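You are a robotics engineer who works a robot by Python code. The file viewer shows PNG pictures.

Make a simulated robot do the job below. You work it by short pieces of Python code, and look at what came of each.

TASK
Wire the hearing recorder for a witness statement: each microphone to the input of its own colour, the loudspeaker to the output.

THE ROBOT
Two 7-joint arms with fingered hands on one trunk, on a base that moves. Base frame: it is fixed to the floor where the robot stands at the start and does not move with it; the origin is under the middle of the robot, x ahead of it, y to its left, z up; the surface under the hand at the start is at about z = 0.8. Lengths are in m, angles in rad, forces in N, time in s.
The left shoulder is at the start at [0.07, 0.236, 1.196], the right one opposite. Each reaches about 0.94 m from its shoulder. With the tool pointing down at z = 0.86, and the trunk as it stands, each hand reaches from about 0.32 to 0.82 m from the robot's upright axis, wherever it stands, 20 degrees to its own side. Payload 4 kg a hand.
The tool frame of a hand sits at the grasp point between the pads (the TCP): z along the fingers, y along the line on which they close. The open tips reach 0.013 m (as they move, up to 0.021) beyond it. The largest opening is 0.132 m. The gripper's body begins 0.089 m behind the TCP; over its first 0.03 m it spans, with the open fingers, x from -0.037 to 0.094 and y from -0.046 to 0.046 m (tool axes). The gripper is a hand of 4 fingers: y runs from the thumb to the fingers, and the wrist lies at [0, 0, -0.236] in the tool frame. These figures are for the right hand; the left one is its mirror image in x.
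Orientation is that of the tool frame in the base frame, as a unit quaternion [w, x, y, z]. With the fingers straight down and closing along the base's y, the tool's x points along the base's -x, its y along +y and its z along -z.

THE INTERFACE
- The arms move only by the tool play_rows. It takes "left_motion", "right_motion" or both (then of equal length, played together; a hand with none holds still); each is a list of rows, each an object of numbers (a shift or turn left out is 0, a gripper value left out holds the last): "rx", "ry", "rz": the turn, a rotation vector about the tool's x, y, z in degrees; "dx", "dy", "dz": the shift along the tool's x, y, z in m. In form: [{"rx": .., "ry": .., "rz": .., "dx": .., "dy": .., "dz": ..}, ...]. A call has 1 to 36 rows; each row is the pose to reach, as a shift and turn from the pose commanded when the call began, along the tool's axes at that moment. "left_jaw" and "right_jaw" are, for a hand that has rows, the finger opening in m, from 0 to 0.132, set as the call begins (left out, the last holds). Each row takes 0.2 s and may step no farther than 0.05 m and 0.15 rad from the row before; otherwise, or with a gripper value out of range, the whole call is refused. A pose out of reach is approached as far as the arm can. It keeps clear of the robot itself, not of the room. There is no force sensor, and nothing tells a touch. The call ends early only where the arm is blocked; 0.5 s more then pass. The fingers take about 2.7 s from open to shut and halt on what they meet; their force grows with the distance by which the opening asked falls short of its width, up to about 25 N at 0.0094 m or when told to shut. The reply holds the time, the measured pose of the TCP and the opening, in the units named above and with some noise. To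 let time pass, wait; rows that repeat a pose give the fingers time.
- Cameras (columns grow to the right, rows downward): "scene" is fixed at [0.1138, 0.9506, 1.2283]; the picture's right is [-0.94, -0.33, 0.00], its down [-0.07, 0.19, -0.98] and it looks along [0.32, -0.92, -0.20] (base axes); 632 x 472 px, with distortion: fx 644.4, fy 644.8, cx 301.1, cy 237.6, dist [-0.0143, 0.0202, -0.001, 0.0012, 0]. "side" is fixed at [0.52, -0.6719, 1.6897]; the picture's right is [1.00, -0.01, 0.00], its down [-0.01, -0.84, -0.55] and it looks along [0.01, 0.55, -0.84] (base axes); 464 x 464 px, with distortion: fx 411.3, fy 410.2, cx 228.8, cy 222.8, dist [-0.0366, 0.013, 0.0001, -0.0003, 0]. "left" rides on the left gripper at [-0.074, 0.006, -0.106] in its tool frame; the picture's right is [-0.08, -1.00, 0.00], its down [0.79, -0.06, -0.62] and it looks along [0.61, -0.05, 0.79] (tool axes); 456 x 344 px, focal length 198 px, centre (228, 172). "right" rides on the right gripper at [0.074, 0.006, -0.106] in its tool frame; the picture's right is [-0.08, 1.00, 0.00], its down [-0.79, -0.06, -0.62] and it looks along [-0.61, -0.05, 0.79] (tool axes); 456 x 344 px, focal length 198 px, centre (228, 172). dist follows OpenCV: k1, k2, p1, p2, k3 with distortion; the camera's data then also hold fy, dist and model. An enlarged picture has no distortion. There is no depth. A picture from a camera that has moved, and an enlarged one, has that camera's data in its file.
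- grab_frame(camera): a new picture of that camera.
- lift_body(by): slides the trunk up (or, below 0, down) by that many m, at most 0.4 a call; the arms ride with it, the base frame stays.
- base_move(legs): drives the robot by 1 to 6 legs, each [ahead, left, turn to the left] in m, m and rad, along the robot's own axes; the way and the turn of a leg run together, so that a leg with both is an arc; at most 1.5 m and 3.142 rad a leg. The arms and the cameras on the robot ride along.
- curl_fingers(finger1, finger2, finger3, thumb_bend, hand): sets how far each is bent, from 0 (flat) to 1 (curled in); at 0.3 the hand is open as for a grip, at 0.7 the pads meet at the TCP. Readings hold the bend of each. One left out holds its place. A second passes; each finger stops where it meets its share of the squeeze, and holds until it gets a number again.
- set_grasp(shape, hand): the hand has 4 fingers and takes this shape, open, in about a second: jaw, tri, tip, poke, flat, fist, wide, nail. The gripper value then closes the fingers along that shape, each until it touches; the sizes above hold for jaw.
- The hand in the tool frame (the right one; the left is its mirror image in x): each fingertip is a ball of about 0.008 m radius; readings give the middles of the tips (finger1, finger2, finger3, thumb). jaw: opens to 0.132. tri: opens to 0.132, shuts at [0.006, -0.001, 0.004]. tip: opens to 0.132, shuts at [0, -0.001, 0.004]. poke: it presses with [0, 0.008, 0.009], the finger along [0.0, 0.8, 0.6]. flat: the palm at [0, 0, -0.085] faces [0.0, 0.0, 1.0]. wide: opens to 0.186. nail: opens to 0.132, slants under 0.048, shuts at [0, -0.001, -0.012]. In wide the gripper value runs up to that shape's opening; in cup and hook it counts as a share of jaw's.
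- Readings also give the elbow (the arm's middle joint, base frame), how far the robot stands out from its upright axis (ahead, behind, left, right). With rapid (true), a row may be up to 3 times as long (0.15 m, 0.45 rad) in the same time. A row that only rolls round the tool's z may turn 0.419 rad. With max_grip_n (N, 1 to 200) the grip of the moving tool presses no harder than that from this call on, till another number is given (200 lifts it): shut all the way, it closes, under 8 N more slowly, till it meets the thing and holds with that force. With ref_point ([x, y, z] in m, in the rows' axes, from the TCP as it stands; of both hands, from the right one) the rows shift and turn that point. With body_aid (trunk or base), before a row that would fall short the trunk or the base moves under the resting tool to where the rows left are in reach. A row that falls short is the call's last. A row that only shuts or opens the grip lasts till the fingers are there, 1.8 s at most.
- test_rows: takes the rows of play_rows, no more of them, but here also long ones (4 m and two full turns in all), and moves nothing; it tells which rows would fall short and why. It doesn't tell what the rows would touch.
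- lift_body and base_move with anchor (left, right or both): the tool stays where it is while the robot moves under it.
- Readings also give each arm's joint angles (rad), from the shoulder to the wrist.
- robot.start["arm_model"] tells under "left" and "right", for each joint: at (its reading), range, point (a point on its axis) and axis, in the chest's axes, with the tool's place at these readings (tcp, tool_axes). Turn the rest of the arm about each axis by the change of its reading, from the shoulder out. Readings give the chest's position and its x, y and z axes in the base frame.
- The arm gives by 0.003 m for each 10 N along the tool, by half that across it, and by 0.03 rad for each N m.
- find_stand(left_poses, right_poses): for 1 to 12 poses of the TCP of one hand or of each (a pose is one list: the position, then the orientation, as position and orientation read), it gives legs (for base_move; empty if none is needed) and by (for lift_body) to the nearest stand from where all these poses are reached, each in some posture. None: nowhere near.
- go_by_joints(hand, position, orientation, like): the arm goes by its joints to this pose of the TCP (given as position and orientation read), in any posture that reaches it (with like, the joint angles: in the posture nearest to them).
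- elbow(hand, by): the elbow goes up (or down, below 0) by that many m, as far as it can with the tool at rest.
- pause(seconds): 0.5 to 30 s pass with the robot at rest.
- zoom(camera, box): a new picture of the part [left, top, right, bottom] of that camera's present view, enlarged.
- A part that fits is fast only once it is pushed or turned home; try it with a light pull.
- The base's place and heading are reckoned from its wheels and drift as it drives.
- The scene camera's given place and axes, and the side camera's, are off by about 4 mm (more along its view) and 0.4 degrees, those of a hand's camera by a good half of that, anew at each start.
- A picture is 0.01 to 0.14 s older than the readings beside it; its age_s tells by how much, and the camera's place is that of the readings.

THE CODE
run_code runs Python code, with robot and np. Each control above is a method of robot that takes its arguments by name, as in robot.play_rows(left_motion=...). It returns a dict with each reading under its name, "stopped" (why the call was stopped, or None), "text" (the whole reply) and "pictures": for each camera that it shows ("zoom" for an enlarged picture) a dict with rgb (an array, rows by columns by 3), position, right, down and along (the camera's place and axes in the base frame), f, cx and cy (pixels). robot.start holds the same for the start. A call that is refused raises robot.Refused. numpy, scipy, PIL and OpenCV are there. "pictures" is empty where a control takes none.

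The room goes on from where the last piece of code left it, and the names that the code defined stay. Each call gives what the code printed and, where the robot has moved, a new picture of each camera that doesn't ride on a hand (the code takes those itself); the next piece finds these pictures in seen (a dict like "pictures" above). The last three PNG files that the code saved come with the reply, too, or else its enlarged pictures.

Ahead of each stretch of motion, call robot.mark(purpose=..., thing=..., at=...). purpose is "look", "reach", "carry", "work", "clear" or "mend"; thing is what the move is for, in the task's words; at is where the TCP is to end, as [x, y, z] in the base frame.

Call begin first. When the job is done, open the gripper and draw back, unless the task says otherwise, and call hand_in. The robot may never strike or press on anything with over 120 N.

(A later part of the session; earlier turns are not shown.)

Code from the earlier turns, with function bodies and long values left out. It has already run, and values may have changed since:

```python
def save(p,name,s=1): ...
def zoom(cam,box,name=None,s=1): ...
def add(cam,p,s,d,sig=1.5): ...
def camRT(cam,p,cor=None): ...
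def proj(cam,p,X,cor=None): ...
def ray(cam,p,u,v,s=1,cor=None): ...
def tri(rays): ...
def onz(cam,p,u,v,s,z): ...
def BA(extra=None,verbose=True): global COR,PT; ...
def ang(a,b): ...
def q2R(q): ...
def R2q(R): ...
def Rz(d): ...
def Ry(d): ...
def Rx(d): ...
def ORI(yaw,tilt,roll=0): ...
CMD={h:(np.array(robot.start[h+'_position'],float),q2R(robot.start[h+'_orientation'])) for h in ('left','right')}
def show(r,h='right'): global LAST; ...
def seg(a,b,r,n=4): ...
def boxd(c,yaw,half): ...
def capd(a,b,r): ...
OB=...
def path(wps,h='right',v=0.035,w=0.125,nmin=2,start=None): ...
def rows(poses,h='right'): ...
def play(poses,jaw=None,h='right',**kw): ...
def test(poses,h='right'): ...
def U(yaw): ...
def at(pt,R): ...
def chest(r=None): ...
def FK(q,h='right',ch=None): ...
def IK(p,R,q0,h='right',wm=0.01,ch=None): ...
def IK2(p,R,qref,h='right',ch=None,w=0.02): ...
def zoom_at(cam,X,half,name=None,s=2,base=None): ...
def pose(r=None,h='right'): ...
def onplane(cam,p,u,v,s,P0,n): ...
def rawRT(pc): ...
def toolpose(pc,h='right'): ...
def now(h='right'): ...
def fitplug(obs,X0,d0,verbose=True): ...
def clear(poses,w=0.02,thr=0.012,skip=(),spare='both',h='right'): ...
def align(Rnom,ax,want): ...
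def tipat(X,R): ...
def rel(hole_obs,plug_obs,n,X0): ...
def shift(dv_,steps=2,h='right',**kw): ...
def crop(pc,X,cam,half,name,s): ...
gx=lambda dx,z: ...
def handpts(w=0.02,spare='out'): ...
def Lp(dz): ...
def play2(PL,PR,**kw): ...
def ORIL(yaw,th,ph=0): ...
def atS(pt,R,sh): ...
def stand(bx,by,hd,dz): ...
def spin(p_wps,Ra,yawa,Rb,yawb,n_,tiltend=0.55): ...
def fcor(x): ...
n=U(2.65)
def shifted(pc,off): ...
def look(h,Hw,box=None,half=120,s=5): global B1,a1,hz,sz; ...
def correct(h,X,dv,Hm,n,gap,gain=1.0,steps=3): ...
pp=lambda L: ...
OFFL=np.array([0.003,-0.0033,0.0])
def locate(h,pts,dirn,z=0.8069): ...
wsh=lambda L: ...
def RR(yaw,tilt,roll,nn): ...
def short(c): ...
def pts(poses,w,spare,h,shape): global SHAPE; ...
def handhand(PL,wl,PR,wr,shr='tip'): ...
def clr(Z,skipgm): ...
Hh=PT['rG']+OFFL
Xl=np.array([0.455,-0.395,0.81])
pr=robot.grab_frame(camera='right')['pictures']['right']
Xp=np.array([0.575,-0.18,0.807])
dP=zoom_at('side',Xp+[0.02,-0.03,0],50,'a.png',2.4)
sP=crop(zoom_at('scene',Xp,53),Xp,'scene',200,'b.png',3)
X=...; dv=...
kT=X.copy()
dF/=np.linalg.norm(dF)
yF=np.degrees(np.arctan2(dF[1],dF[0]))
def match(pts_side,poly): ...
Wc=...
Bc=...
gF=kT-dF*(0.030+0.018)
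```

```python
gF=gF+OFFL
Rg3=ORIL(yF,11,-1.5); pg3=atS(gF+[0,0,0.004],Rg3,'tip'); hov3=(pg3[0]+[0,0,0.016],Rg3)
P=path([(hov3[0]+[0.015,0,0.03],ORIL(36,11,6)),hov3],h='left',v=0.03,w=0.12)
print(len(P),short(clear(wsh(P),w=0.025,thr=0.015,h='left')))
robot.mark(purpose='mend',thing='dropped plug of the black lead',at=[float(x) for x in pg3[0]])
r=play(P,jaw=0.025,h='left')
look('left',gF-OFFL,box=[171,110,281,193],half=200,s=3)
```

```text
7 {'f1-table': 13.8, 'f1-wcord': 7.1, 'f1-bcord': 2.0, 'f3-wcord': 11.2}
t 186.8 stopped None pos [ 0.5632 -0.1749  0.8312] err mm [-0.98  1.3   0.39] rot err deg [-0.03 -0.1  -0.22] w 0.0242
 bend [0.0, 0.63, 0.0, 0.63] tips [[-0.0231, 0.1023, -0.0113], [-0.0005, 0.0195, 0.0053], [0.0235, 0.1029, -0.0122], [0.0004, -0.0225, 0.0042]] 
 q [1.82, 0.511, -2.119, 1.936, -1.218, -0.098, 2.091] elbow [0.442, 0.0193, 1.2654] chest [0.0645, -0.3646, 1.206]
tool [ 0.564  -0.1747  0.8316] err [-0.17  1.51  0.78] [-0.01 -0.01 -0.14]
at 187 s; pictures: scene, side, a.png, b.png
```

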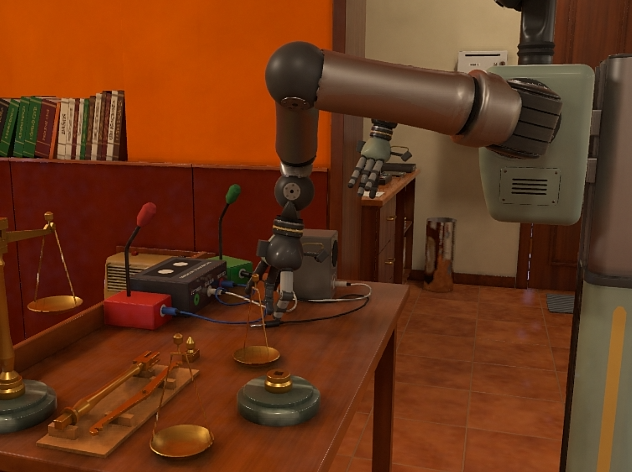

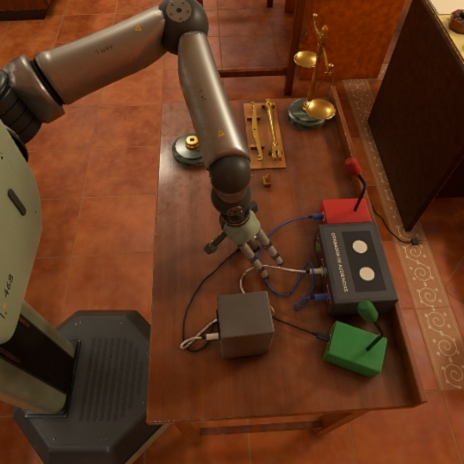

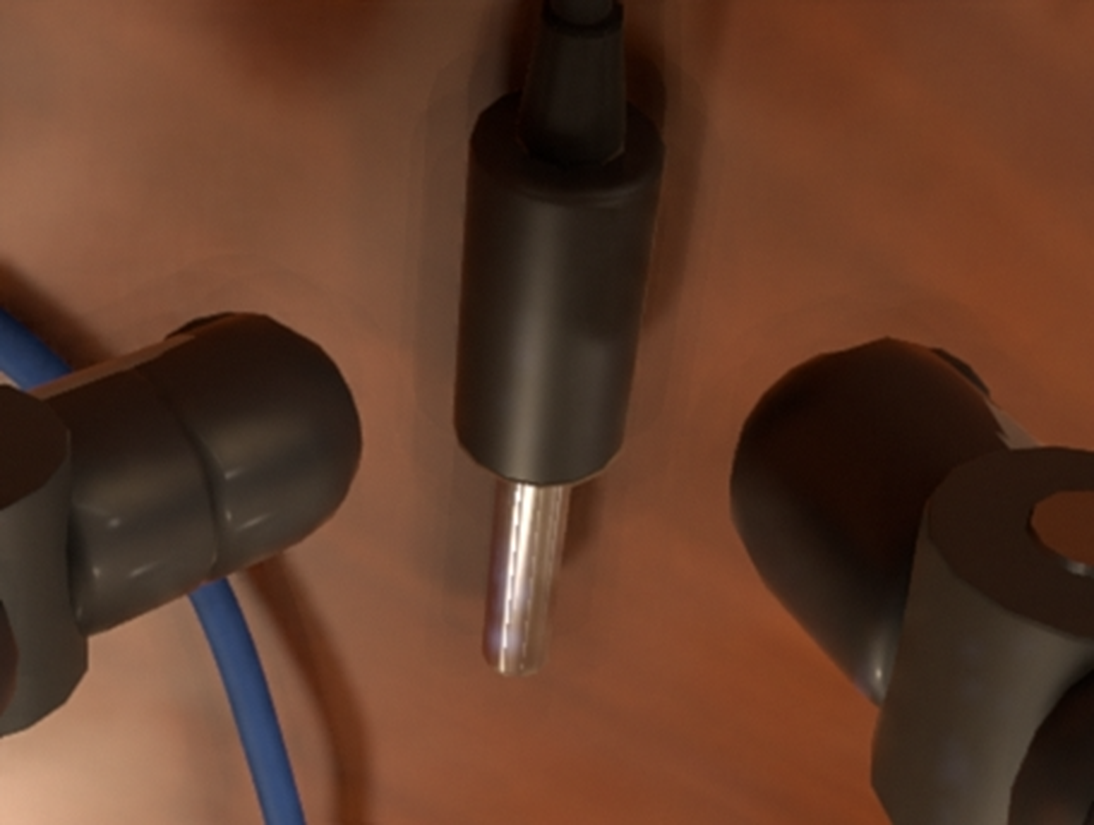

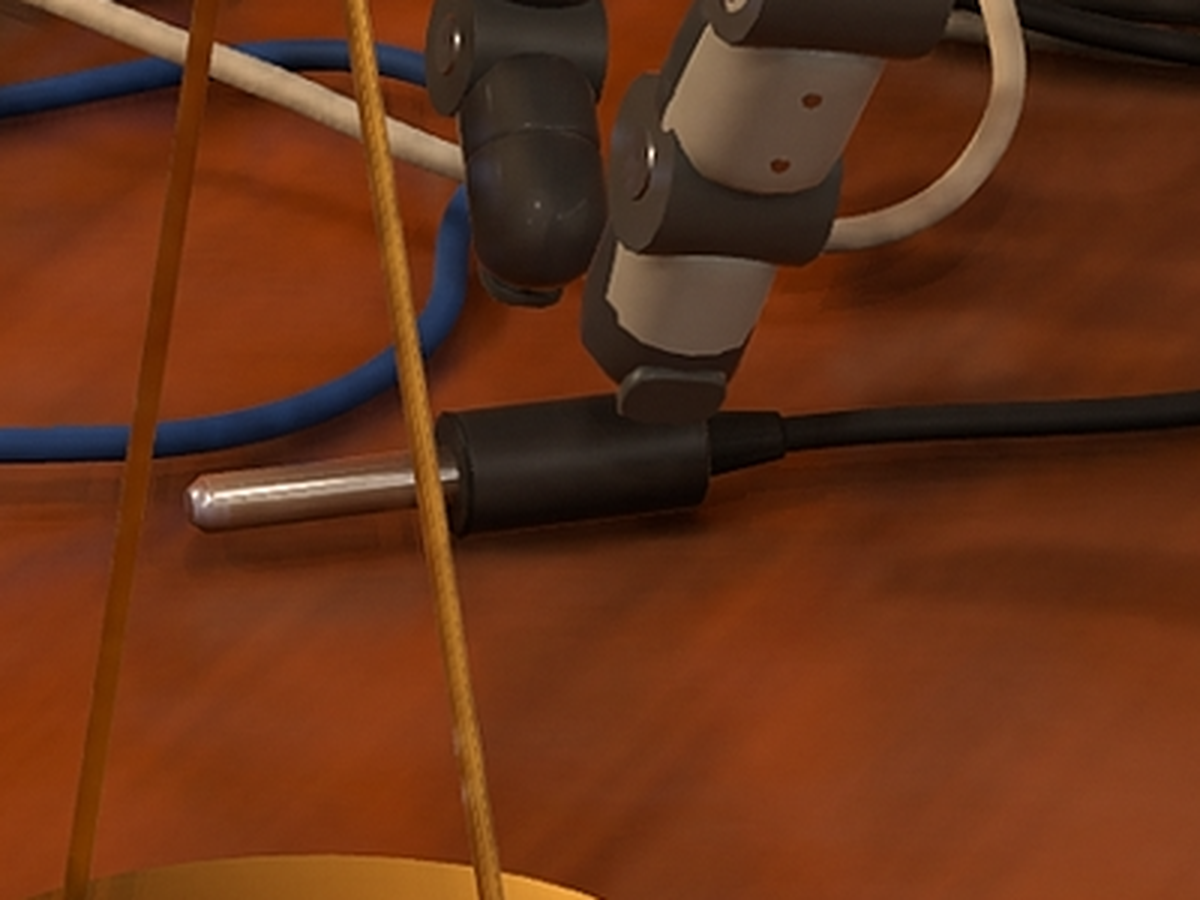

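```python
o,sdK=locate('left',dict(rear=(567,146),front=(538,427),tip=(515,655)),dF)
dxy=sdK*((o['rear'][1]*2+o['front'][1])/3-0.0008)+dF*(o['front'][0]-0.0175)
tg=CMD['left'][0]+dxy; tg[2]=0.8108; print(dxy,tg)
P=path([(np.r_[tg[:2],0.821],Rg3),(tg,Rg3)],h='left',v=0.007); print(len(P))
r=play(P,h='left')
look('left',gF-OFFL,box=[171,110,281,193],half=200,s=3)
dP=zoom_at('side',Xp+[0.02,-0.03,0],50,'c.png',2.2)
```

```text
rear [ 0.5561 -0.1812  0.8069] along -11.1 right 0.3
   front [ 0.5764 -0.164   0.8069] along 15.6 right 0.7
   tip [ 0.598  -0.1457  0.8069] along 43.9 right 1.0
[-0.0016 -0.001  -0.    ] [ 0.5625 -0.1772  0.8108]
4
t 187.8 stopped None pos [ 0.5625 -0.1763  0.8148] err mm [-0.03  0.86  4.  ] rot err deg [ 0.06 -0.07  0.  ] w 0.0248
 bend [0.0, 0.63, 0.0, 0.63] tips [[-0.0231, 0.1023, -0.0113], [-0.0003, 0.0185, 0.005], [0.0235, 0.1029, -0.0122], [0.0004, -0.0225, 0.0042]] 
 q [1.782, 0.504, -2.129, 1.92, -1.197, -0.134, 2.086] elbow [0.4443, 0.0152, 1.2532] chest [0.0639, -0.3644, 1.2059]
tool [ 0.5626 -0.1761  0.8134] err [0.06 1.05 2.6 ] [ 0.02 -0.08 -0.21]
at 188 s; pictures: scene, side, a.png, b.png, c.png
```

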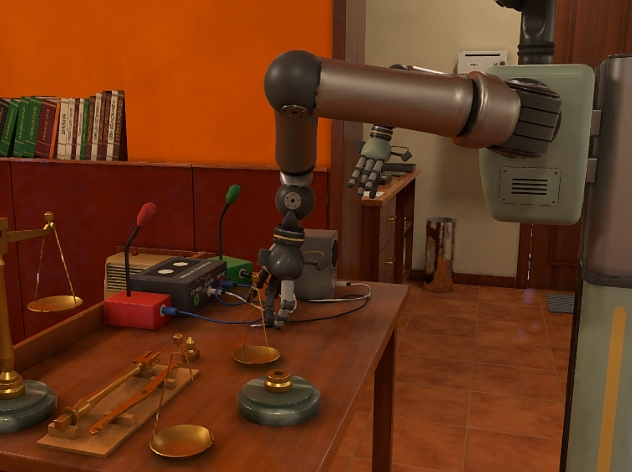

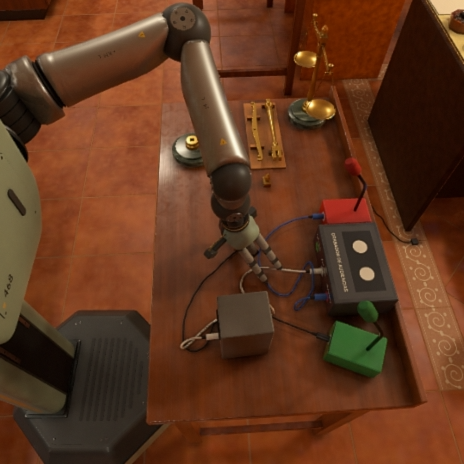

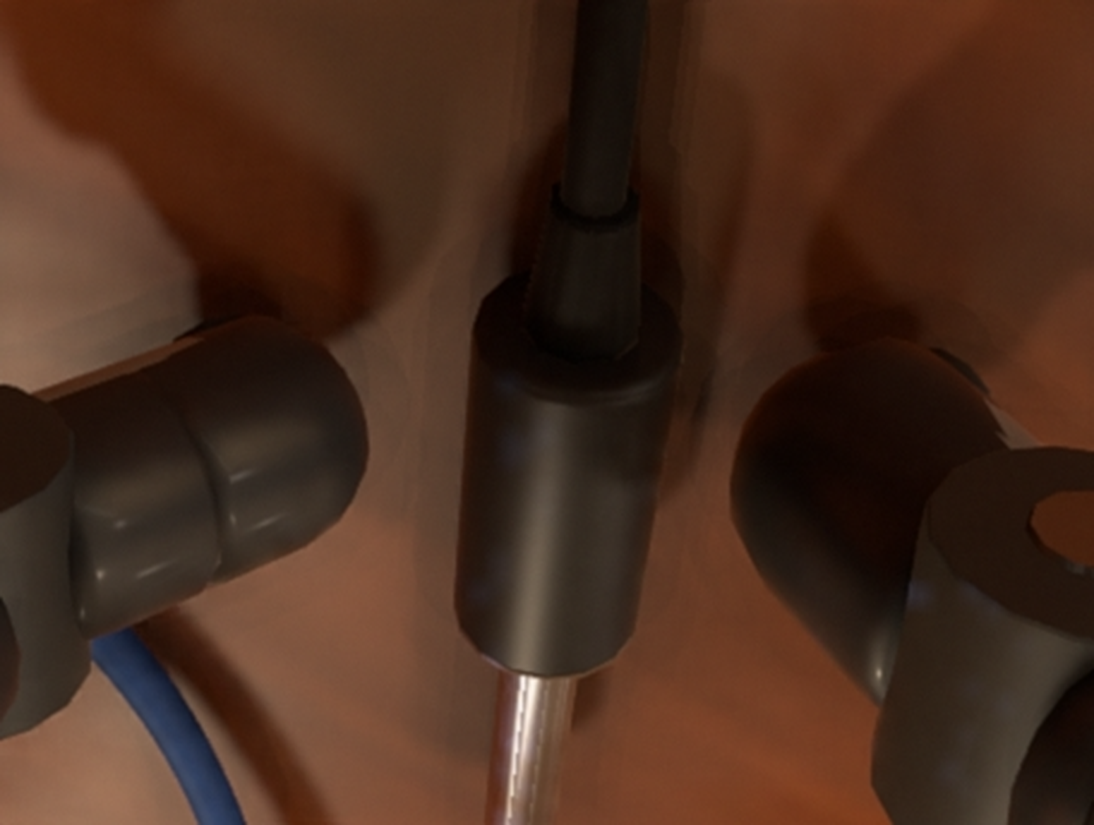

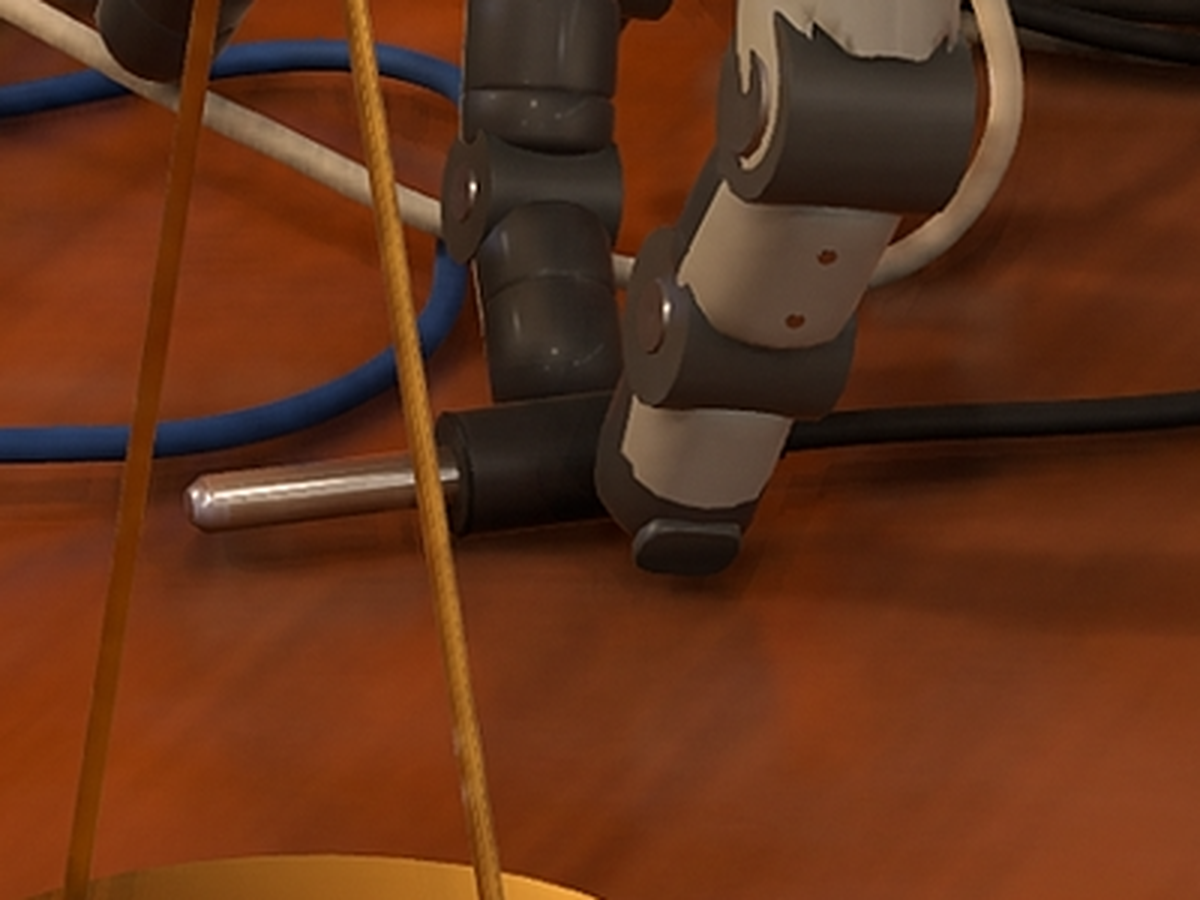

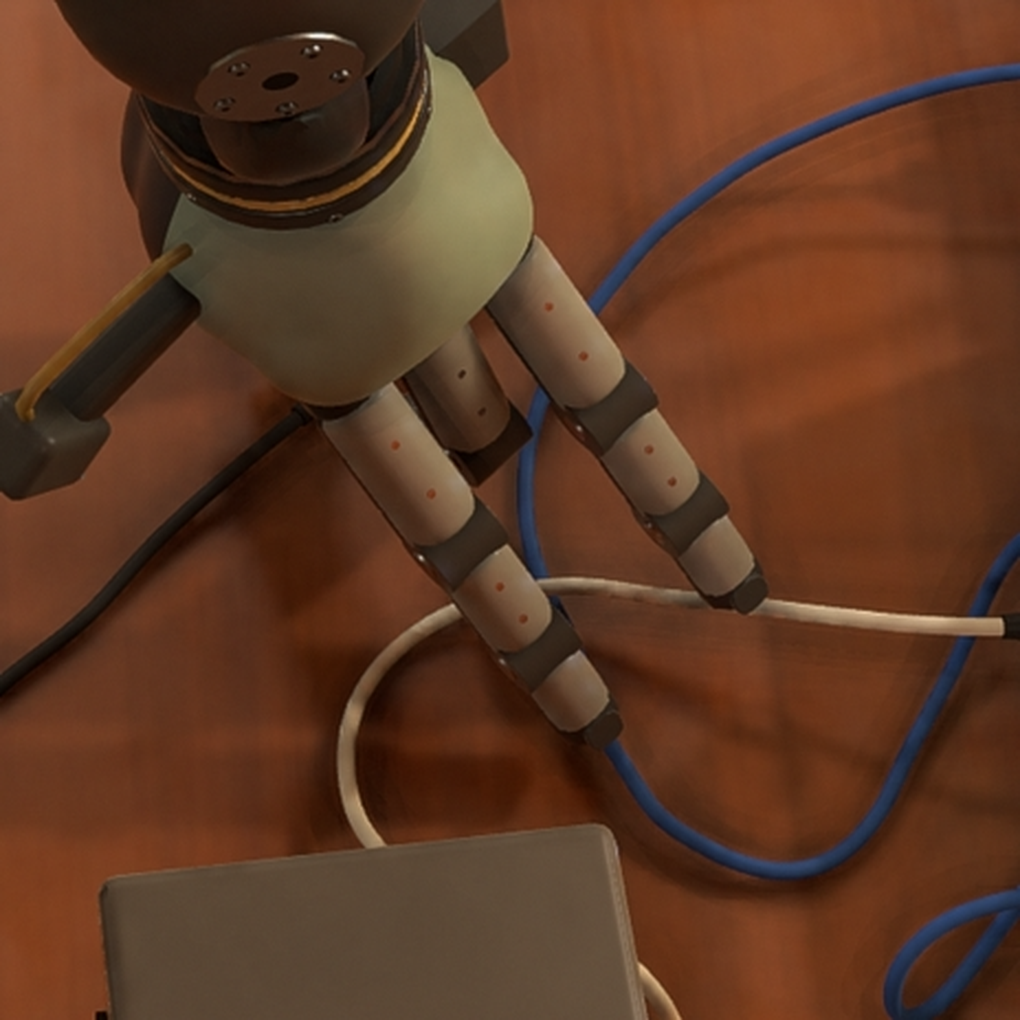

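```python
sdF=np.array([dF[1],-dF[0],0]); tg=tg-sdF*0.0007
r=play([(tg,Rg3)]*4,jaw=0.0,h='left',max_grip_n=20)
assert r['left_width']>0.005
robot.mark(purpose='carry',thing="black lead's other plug to the recorder's green input",at=[0.683,-0.187,0.838])
b=tg.copy(); b[2]=0.815
P1=path([(b+[0,0,0.010],Rg3),(b+dF*0.008+[0,0,0.024],ORIL(yF,11,1)),(b+dF*0.045+[0,0,0.028],ORIL(yF,11,5))],h='left',v=0.0055); print(len(P1))
r=play(P1,h='left')
hz=zoom('left',[171,118,281,201],'a.png',2.4); a1,B1=toolpose(hz,'left')
sw=zoom('scene',[200,220,400,370],'b.png',1.8); dz=zoom_at('side',np.array([0.55,-0.32,0.82]),90,'c.png',2.2)
```

```text
t 189.1 stopped None pos [ 0.5604 -0.1753  0.8159] err mm [-1.67  1.33  5.1 ] rot err deg [ 0.29  0.02 -0.19] w 0.0083
 bend [0.04, 0.68, 0.04, 0.68] tips [[-0.0224, 0.0996, -0.0106], [-0.0004, 0.0124, 0.0047], [0.0234, 0.0995, -0.0097], [0.0003, -0.0114, 0.0026]] 
 q [1.784, 0.504, -2.129, 1.918, -1.201, -0.129, 2.084] elbow [0.4454, 0.016, 1.2557] chest [0.0647, -0.3647, 1.2042]
14
t 192.4 stopped None pos [ 0.594  -0.146   0.8436] err mm [-2.07  1.14  0.6 ] rot err deg [ 0.19 -0.06 -0.2 ] w 0.0072
 bend [0.26, 0.69, 0.17, 0.68] tips [[-0.0235, 0.0782, 0.0035], [-0.0007, 0.0113, 0.0038], [0.0235, 0.0869, -0.0001], [0.0004, -0.0113, 0.0028]] 
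 q [1.85, 0.665, -2.124, 1.941, -1.133, -0.147, 1.95] elbow [0.4147, 0.0644, 1.2696] chest [0.0653, -0.3642, 1.2053]
at 192 s; pictures: scene, side, a.png, b.png, c.png
```

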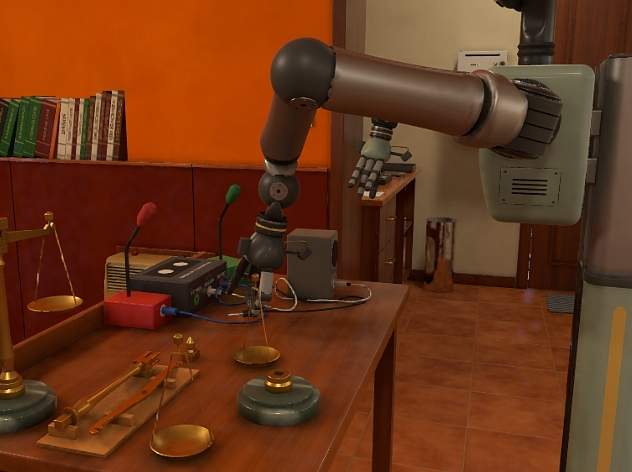

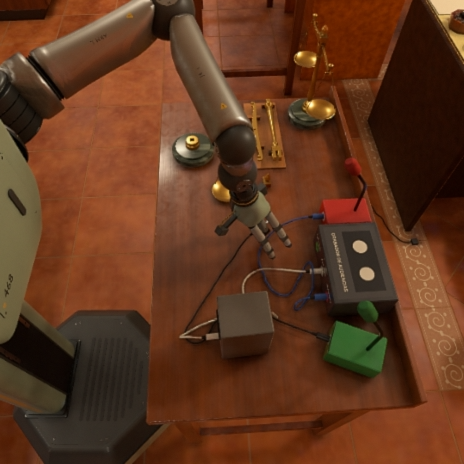

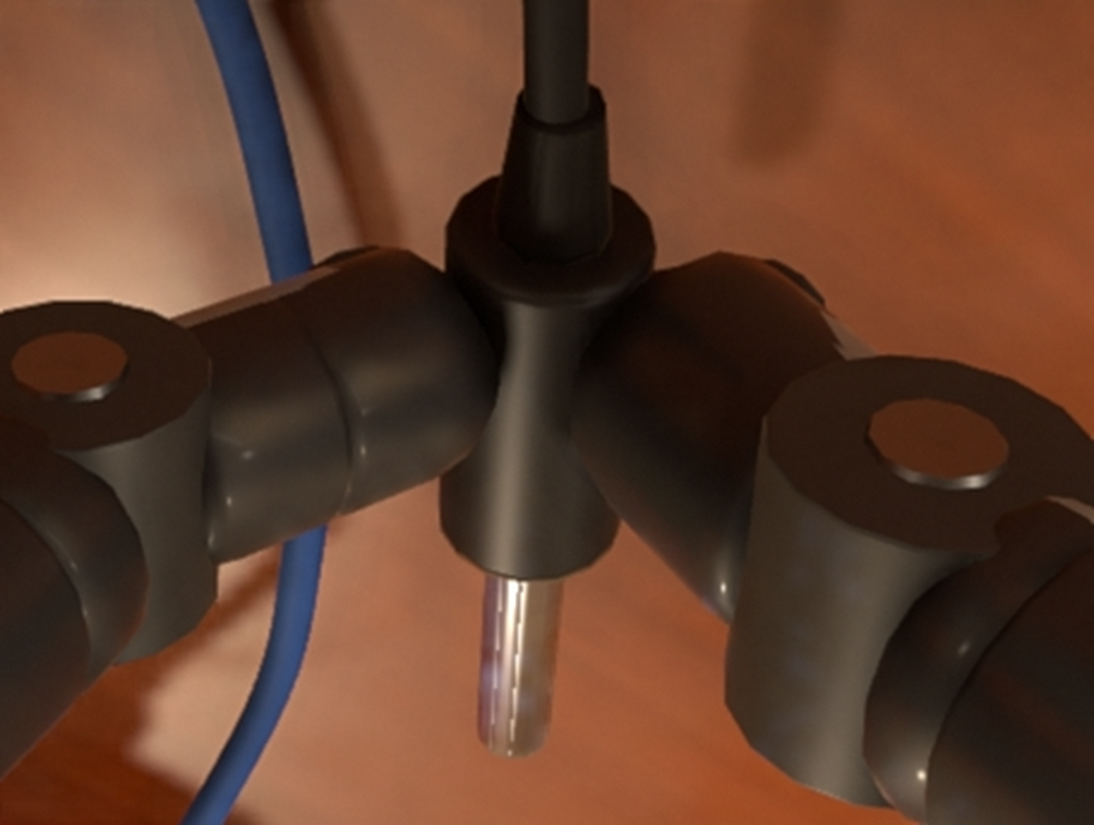

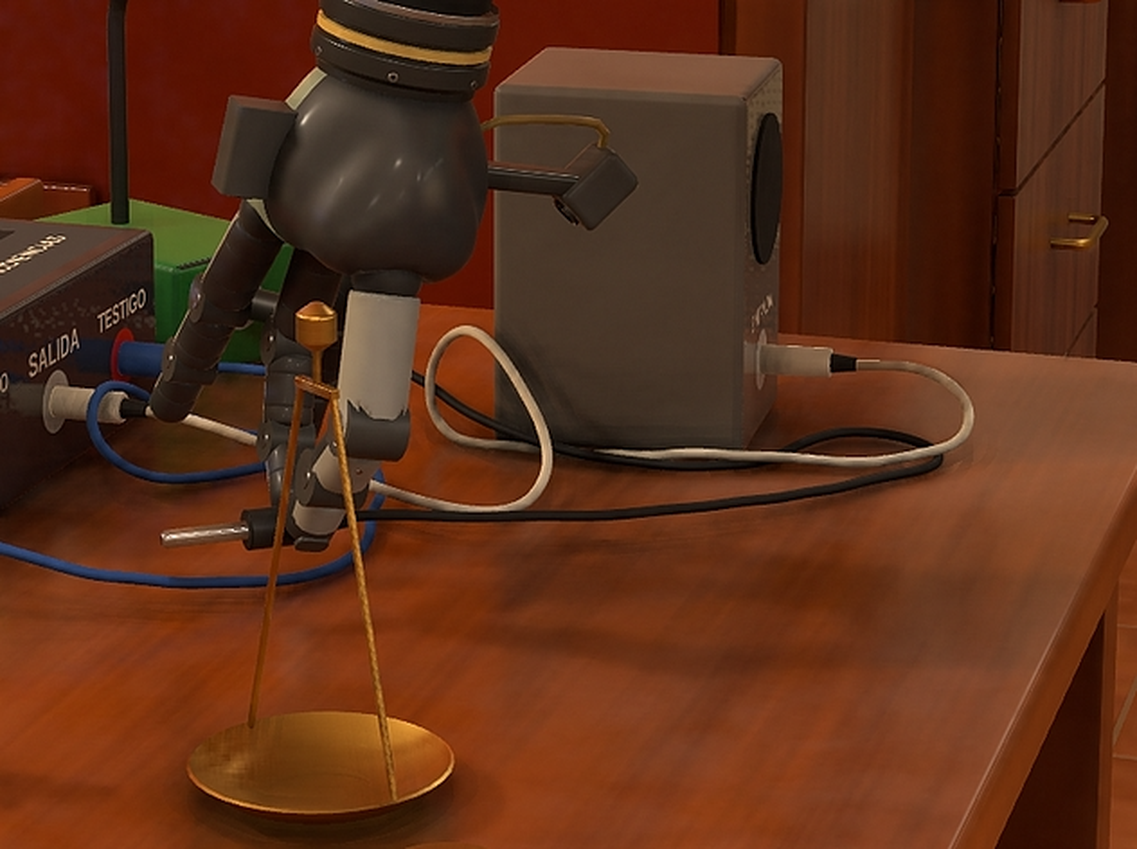

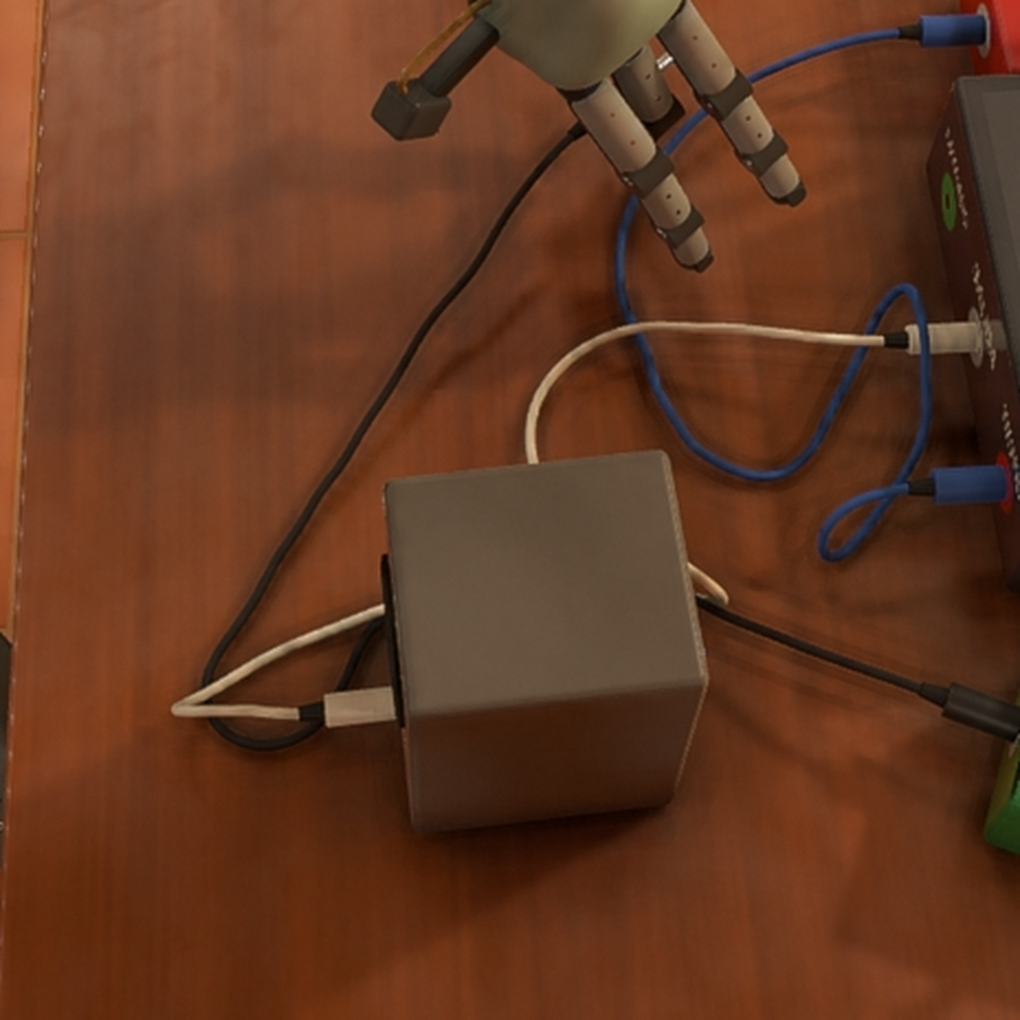

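```python
p0,R_=CMD['left']
P1=path([(p0+dF*0.048+[0.004,-0.003,0.007],ORIL(yF-3,11,10))],h='left',v=0.0048); print(len(P1),P1[-1][0],short(clear(wsh(P1),w=0.006,thr=0.02,h='left',spare='in')))
r=play(P1,h='left')
hz=zoom('left',[171,118,281,201],'a.png',2.4); a1,B1=toolpose(hz,'left')
sw=zoom('scene',[200,220,400,370],'b.png',1.8); dz=zoom_at('side',np.array([0.57,-0.30,0.82]),100,'c.png',2.2)
```

```text
12 [ 0.6363 -0.1187  0.85  ] {'f1-wcord': 19.1}
t 195.2 stopped None pos [ 0.636  -0.1177  0.8524] err mm [-0.32  0.98  2.4 ] rot err deg [ 0.24 -0.09  0.26] w 0.0072
 bend [0.26, 0.69, 0.17, 0.68] tips [[-0.0235, 0.0782, 0.0035], [-0.0007, 0.0113, 0.0038], [0.0235, 0.0869, -0.0001], [0.0004, -0.0113, 0.0028]] 
 q [1.876, 0.763, -2.15, 1.855, -1.021, -0.11, 1.733] elbow [0.392, 0.0935, 1.2665] chest [0.0653, -0.3649, 1.2021]
at 195 s; pictures: scene, side, a.png, b.png, c.png
```

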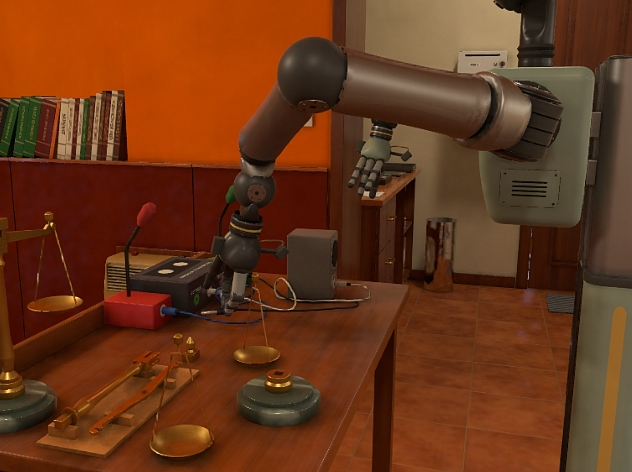

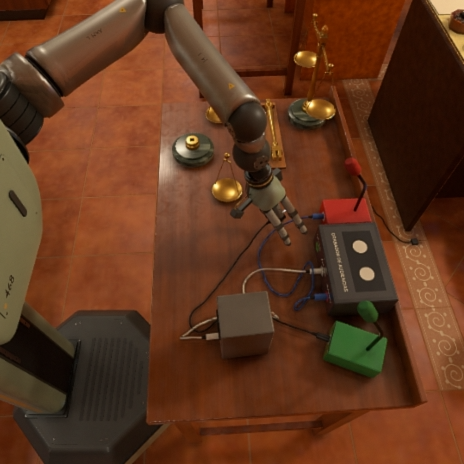

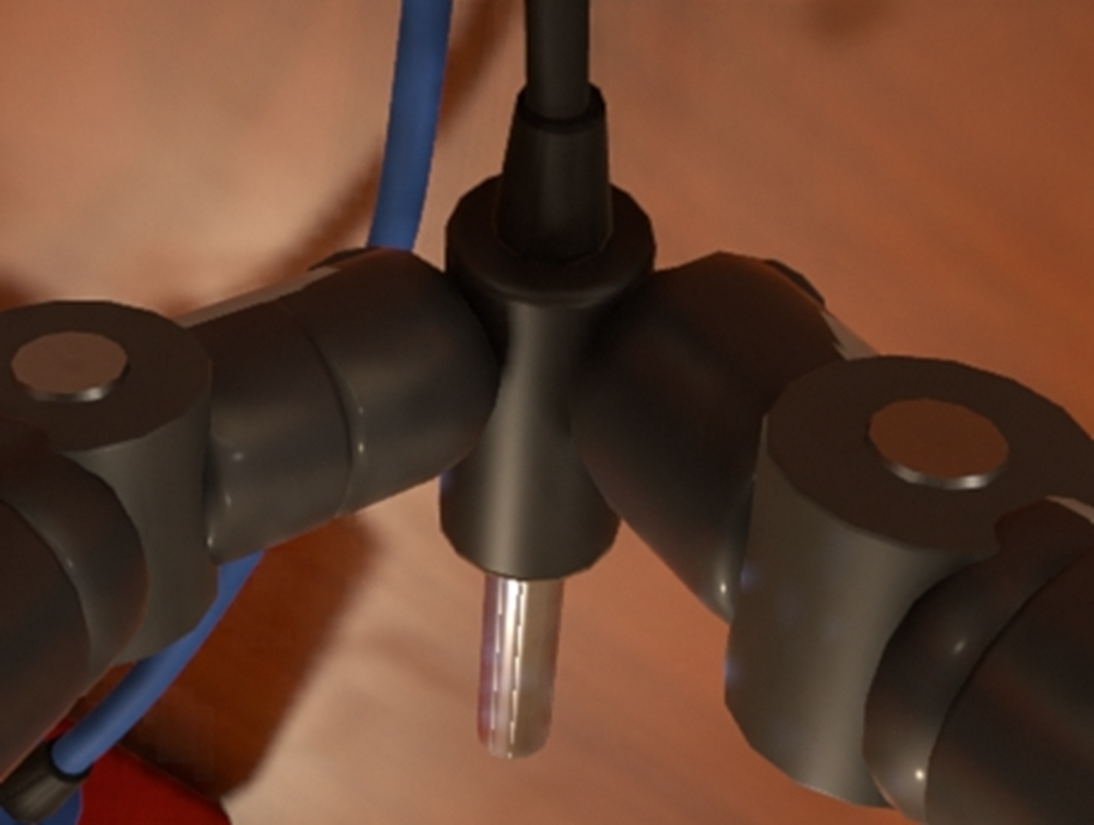

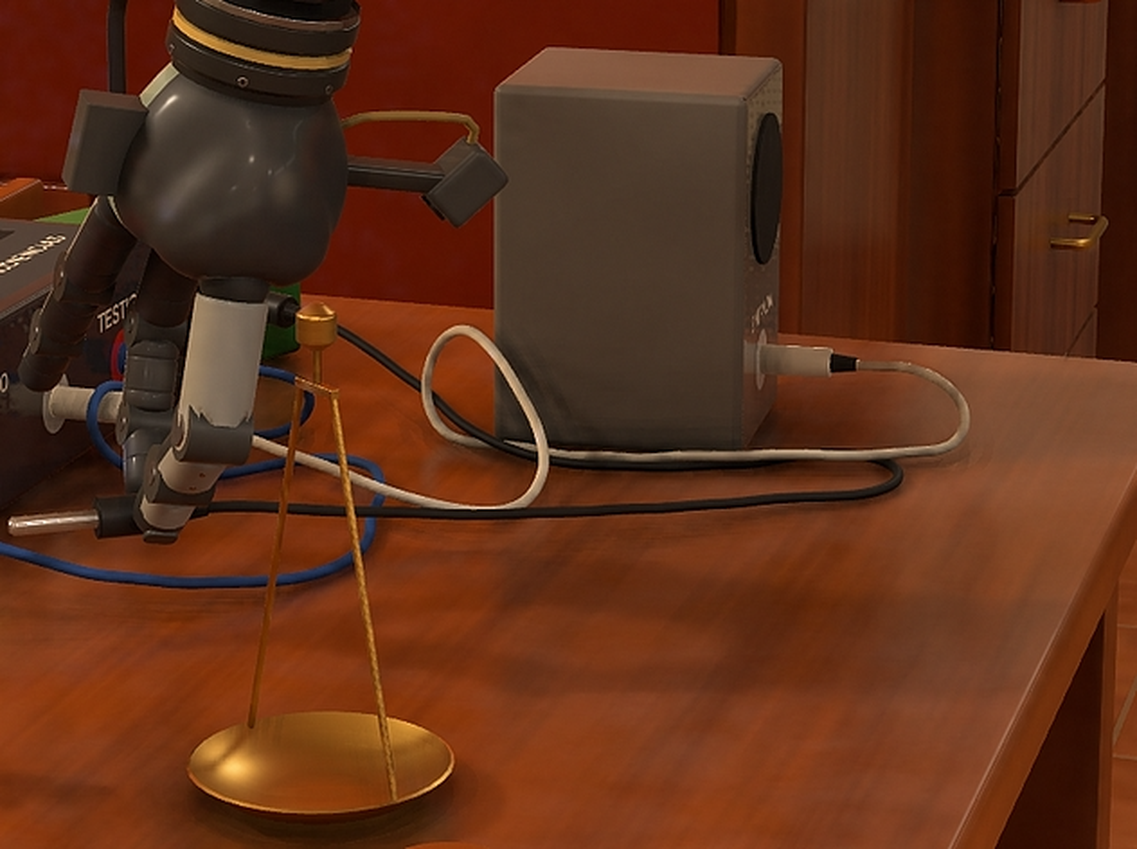

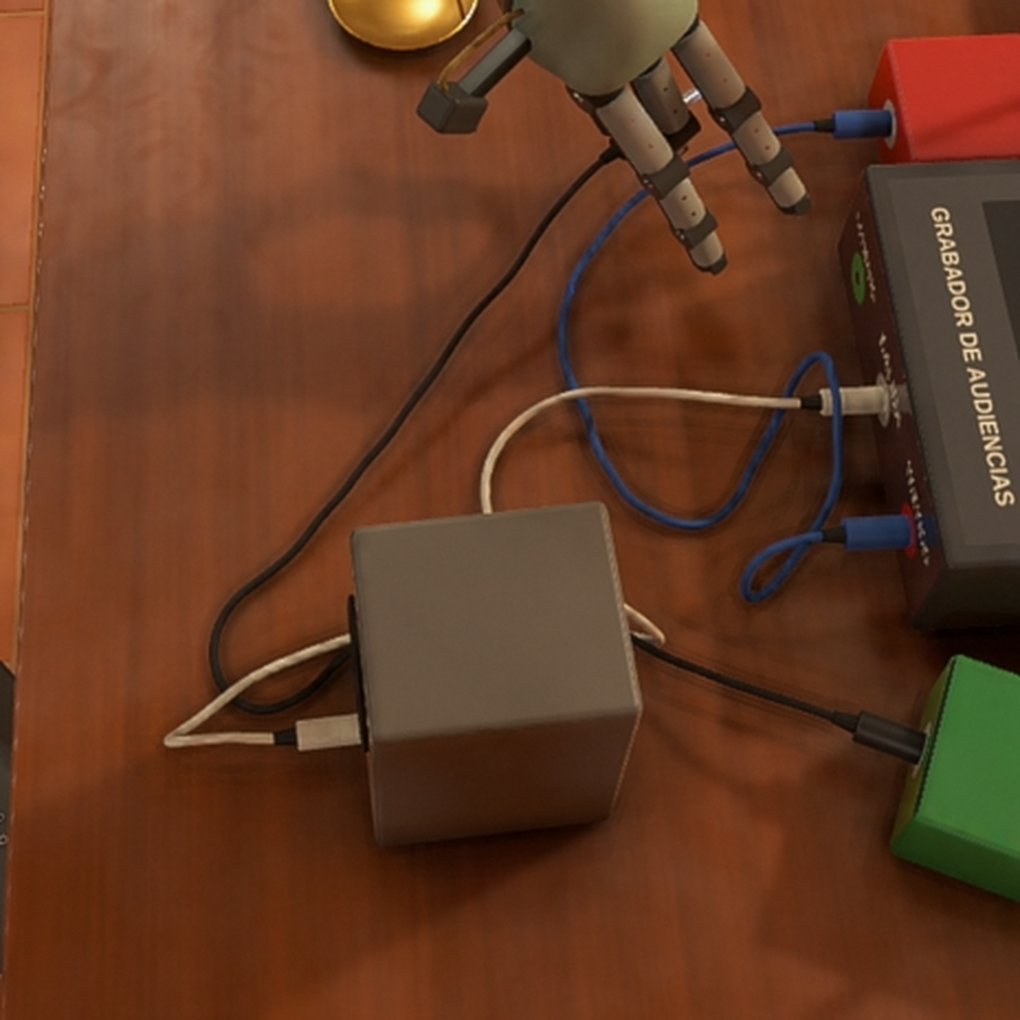

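```python
TIP=np.array([0.0485,0.0004,0.0212]); AX=np.array([0.975,-0.012,0.22]); AX/=np.linalg.norm(AX)
Ri=align(ORIL(2.65,11,48),AX,n); pre=tipat(Hh-n*0.009,Ri); home=tipat(Hh+n*0.03,Ri)
WL=[(np.array([0.655,-0.152,0.857]),ORIL(20,11,30)),(pre[0]+[-0.007,0.004,0.008],ORIL(4,11,46)),pre]
PL=path(WL,h='left',v=0.010,w=0.06)
c=clear(wsh(PL),w=0.006,thr=0.02,h='left',spare='in'); print(len(PL),short(c))
tips=np.array([p+R@TIP-OFFL for p,R in PL]); print('pin',{o:round(float(OB[o](tips).min()),4) for o in ('rec','rm','bplug2')})
assert min(v[0] for v in c.values())>0.006
r=play(PL,h='left')
look('left',PT['rG']-n*0.02,box=[171,124,281,207],half=140,s=4.25); dz=zoom_at('side',PT['rG']-n*0.01,39,'c.png',2)
```

```text
17 {'th-table': 16.4}
pin {'rec': 0.0087, 'rm': 0.0598, 'bplug2': 0.0337}
t 199.0 stopped None pos [ 0.6793 -0.1862  0.8386] err mm [-1.4   1.54  0.81] rot err deg [ 0.17 -0.23  0.05] w 0.0072
 bend [0.26, 0.69, 0.17, 0.68] tips [[-0.0235, 0.0782, 0.0035], [-0.0007, 0.0113, 0.0038], [0.0235, 0.0869, -0.0001], [0.0004, -0.0113, 0.0028]] 
 q [1.552, 0.937, -2.07, 1.571, -0.29, 0.428, 0.934] elbow [0.3612, 0.1327, 1.1915] chest [0.0636, -0.3634, 1.21]
tool [ 0.682  -0.1875  0.838 ] err [1.29 0.26 0.21] [ 0.14 -0.16 -0.16]
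at 199 s; pictures: scene, side, a.png, b.png, c.png
```

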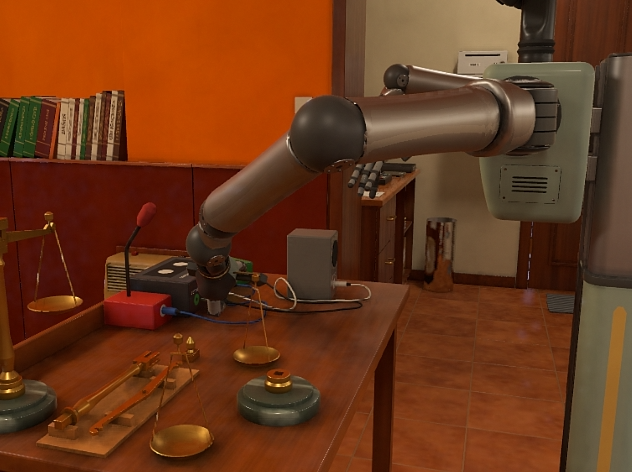

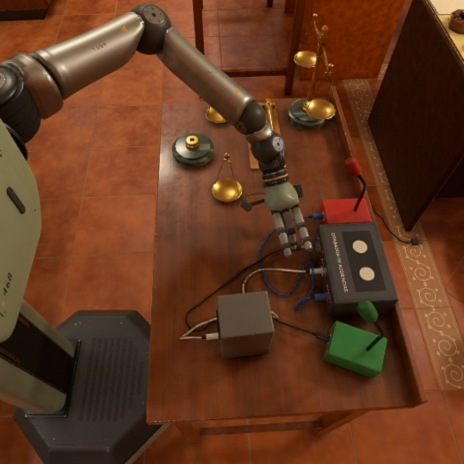

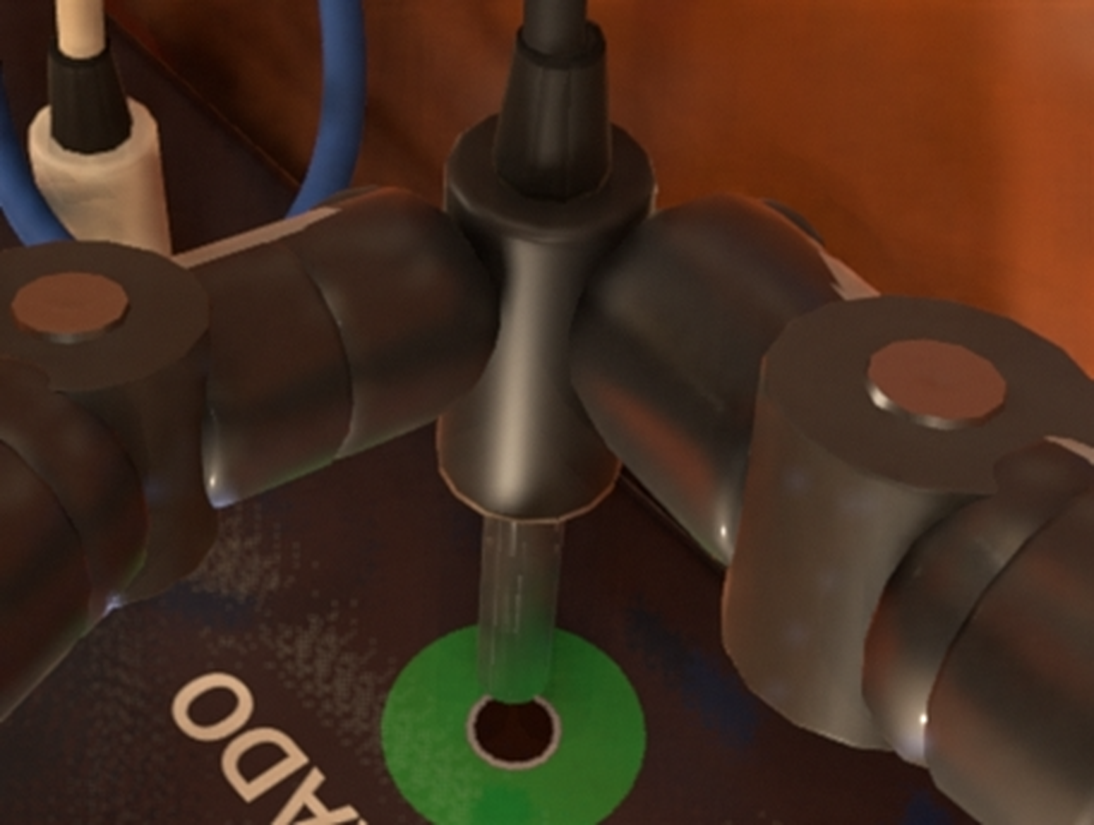

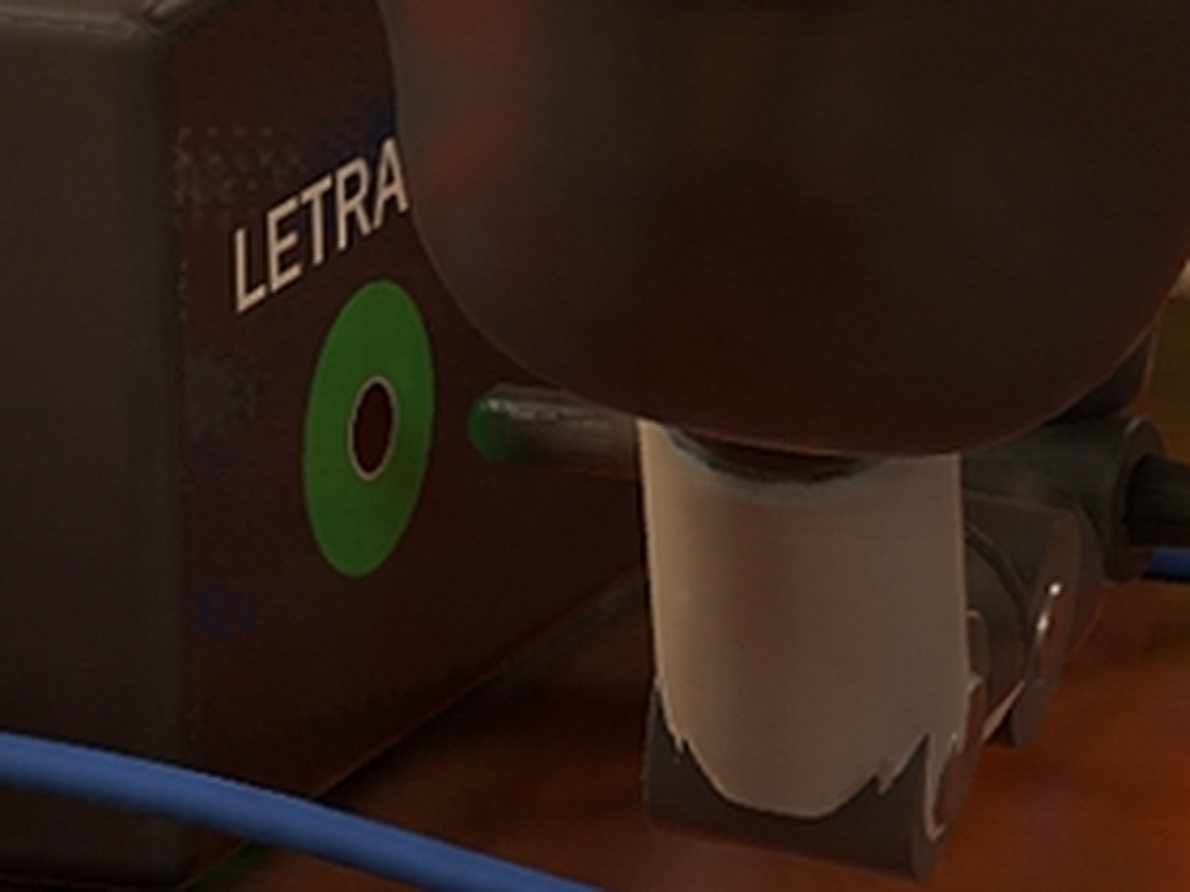

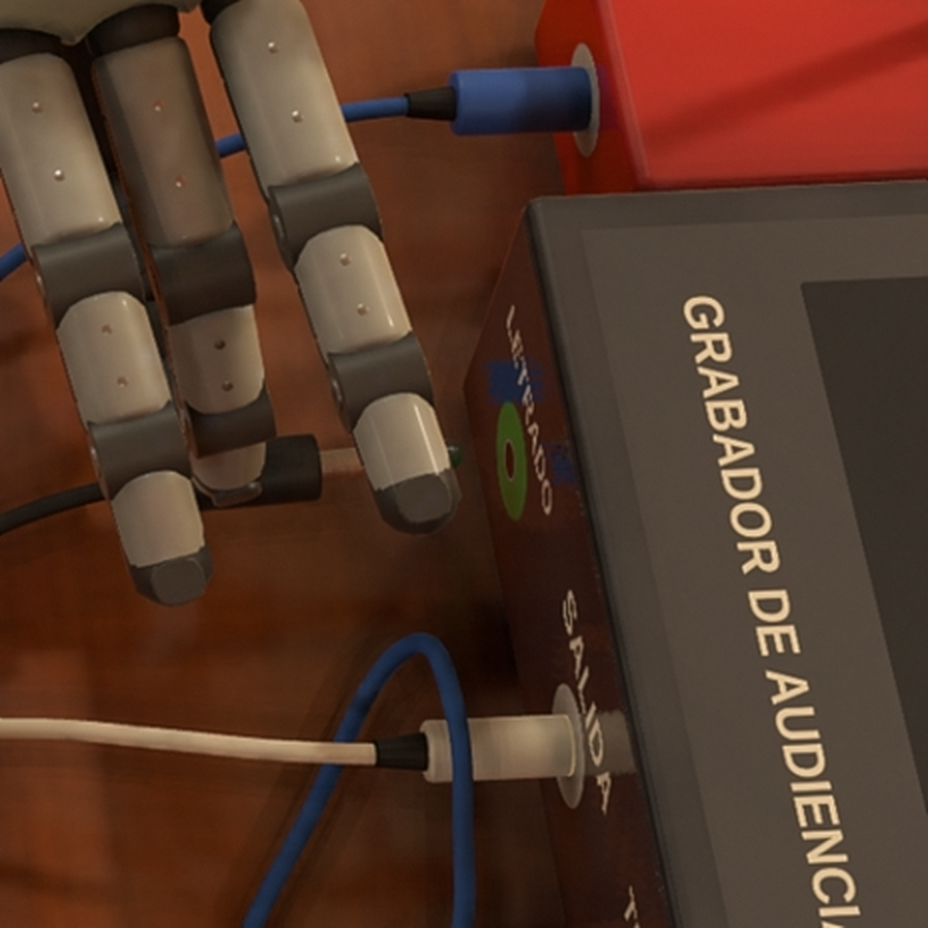

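```python
szo=shifted(sz,OFFL); dzo=shifted(dz,OFFL)
Hm,X,dv=rel([('left',hz,514,730,2.4),('scene',szo,373,428,4.25),('side',dzo,510,460,2)],
  [('left',hz,2.4,0.0594,550,179,3),('left',hz,2.4,0.030,529,456,5),('left',hz,2.4,0.001,514,677,4),
   ('scene',szo,4.25,0.001,482,423,3),('scene',szo,4.25,0.0594,1143,498,5),('side',dzo,2,0.0,462,457,3),('side',dzo,2,0.030,319,466,2)],n,Hh-n*0.009)
print('TIP',B1.T@(X-a1),'AX',B1.T@dv)
q_=correct('left',X,dv,Hm,n,0.0025,gain=0.8); print((q_[0]-CMD['left'][0])*1e3)
robot.mark(purpose='work',thing="black lead's plug into the recorder's green input",at=[float(x) for x in home[0]])
r=play(path([q_],h='left',v=0.004),h='left')
look('left',PT['rG']-n*0.02,box=[171,124,281,207],half=140,s=4.25); dz=zoom_at('side',PT['rG']-n*0.01,39,'c.png',2)
```

```text
hole [ 0.742  -0.1927  0.8319] [0.19 0.04 0.18]
tip [ 0.733  -0.1929  0.833 ] yaw,pitch [2.21 0.22] res [ 0.4 -1.  -0.3  2.1 -0.9  0.1  0.5  1.1  0.1 -0.7  1.5  0.4 -0.  -0.7]
tip - hole mm: along -9.03 left 0.23 up 1.14
TIP [0.0475 0.0007 0.02  ] AX [ 0.9748 -0.008   0.2231]
[ 6.5193 -0.2374 -0.9836]
t 200.0 stopped None pos [ 0.6863 -0.1869  0.8381] err mm [-0.91  1.08  1.29] rot err deg [ 0.28 -0.29 -0.34] w 0.0072
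 bend [0.26, 0.69, 0.17, 0.68] tips [[-0.0235, 0.0782, 0.0035], [-0.0007, 0.0113, 0.0038], [0.0235, 0.0869, -0.0001], [0.0004, -0.0113, 0.0028]] 
 q [1.545, 0.922, -2.065, 1.546, -0.29, 0.438, 0.935] elbow [0.3629, 0.1324, 1.1888] chest [0.0636, -0.3635, 1.21]
tool [ 0.6865 -0.188   0.8376] err [-0.73 -0.01  0.82] [ 0.19 -0.39 -0.37]
at 200 s; pictures: scene, side, a.png, b.png, c.png
```

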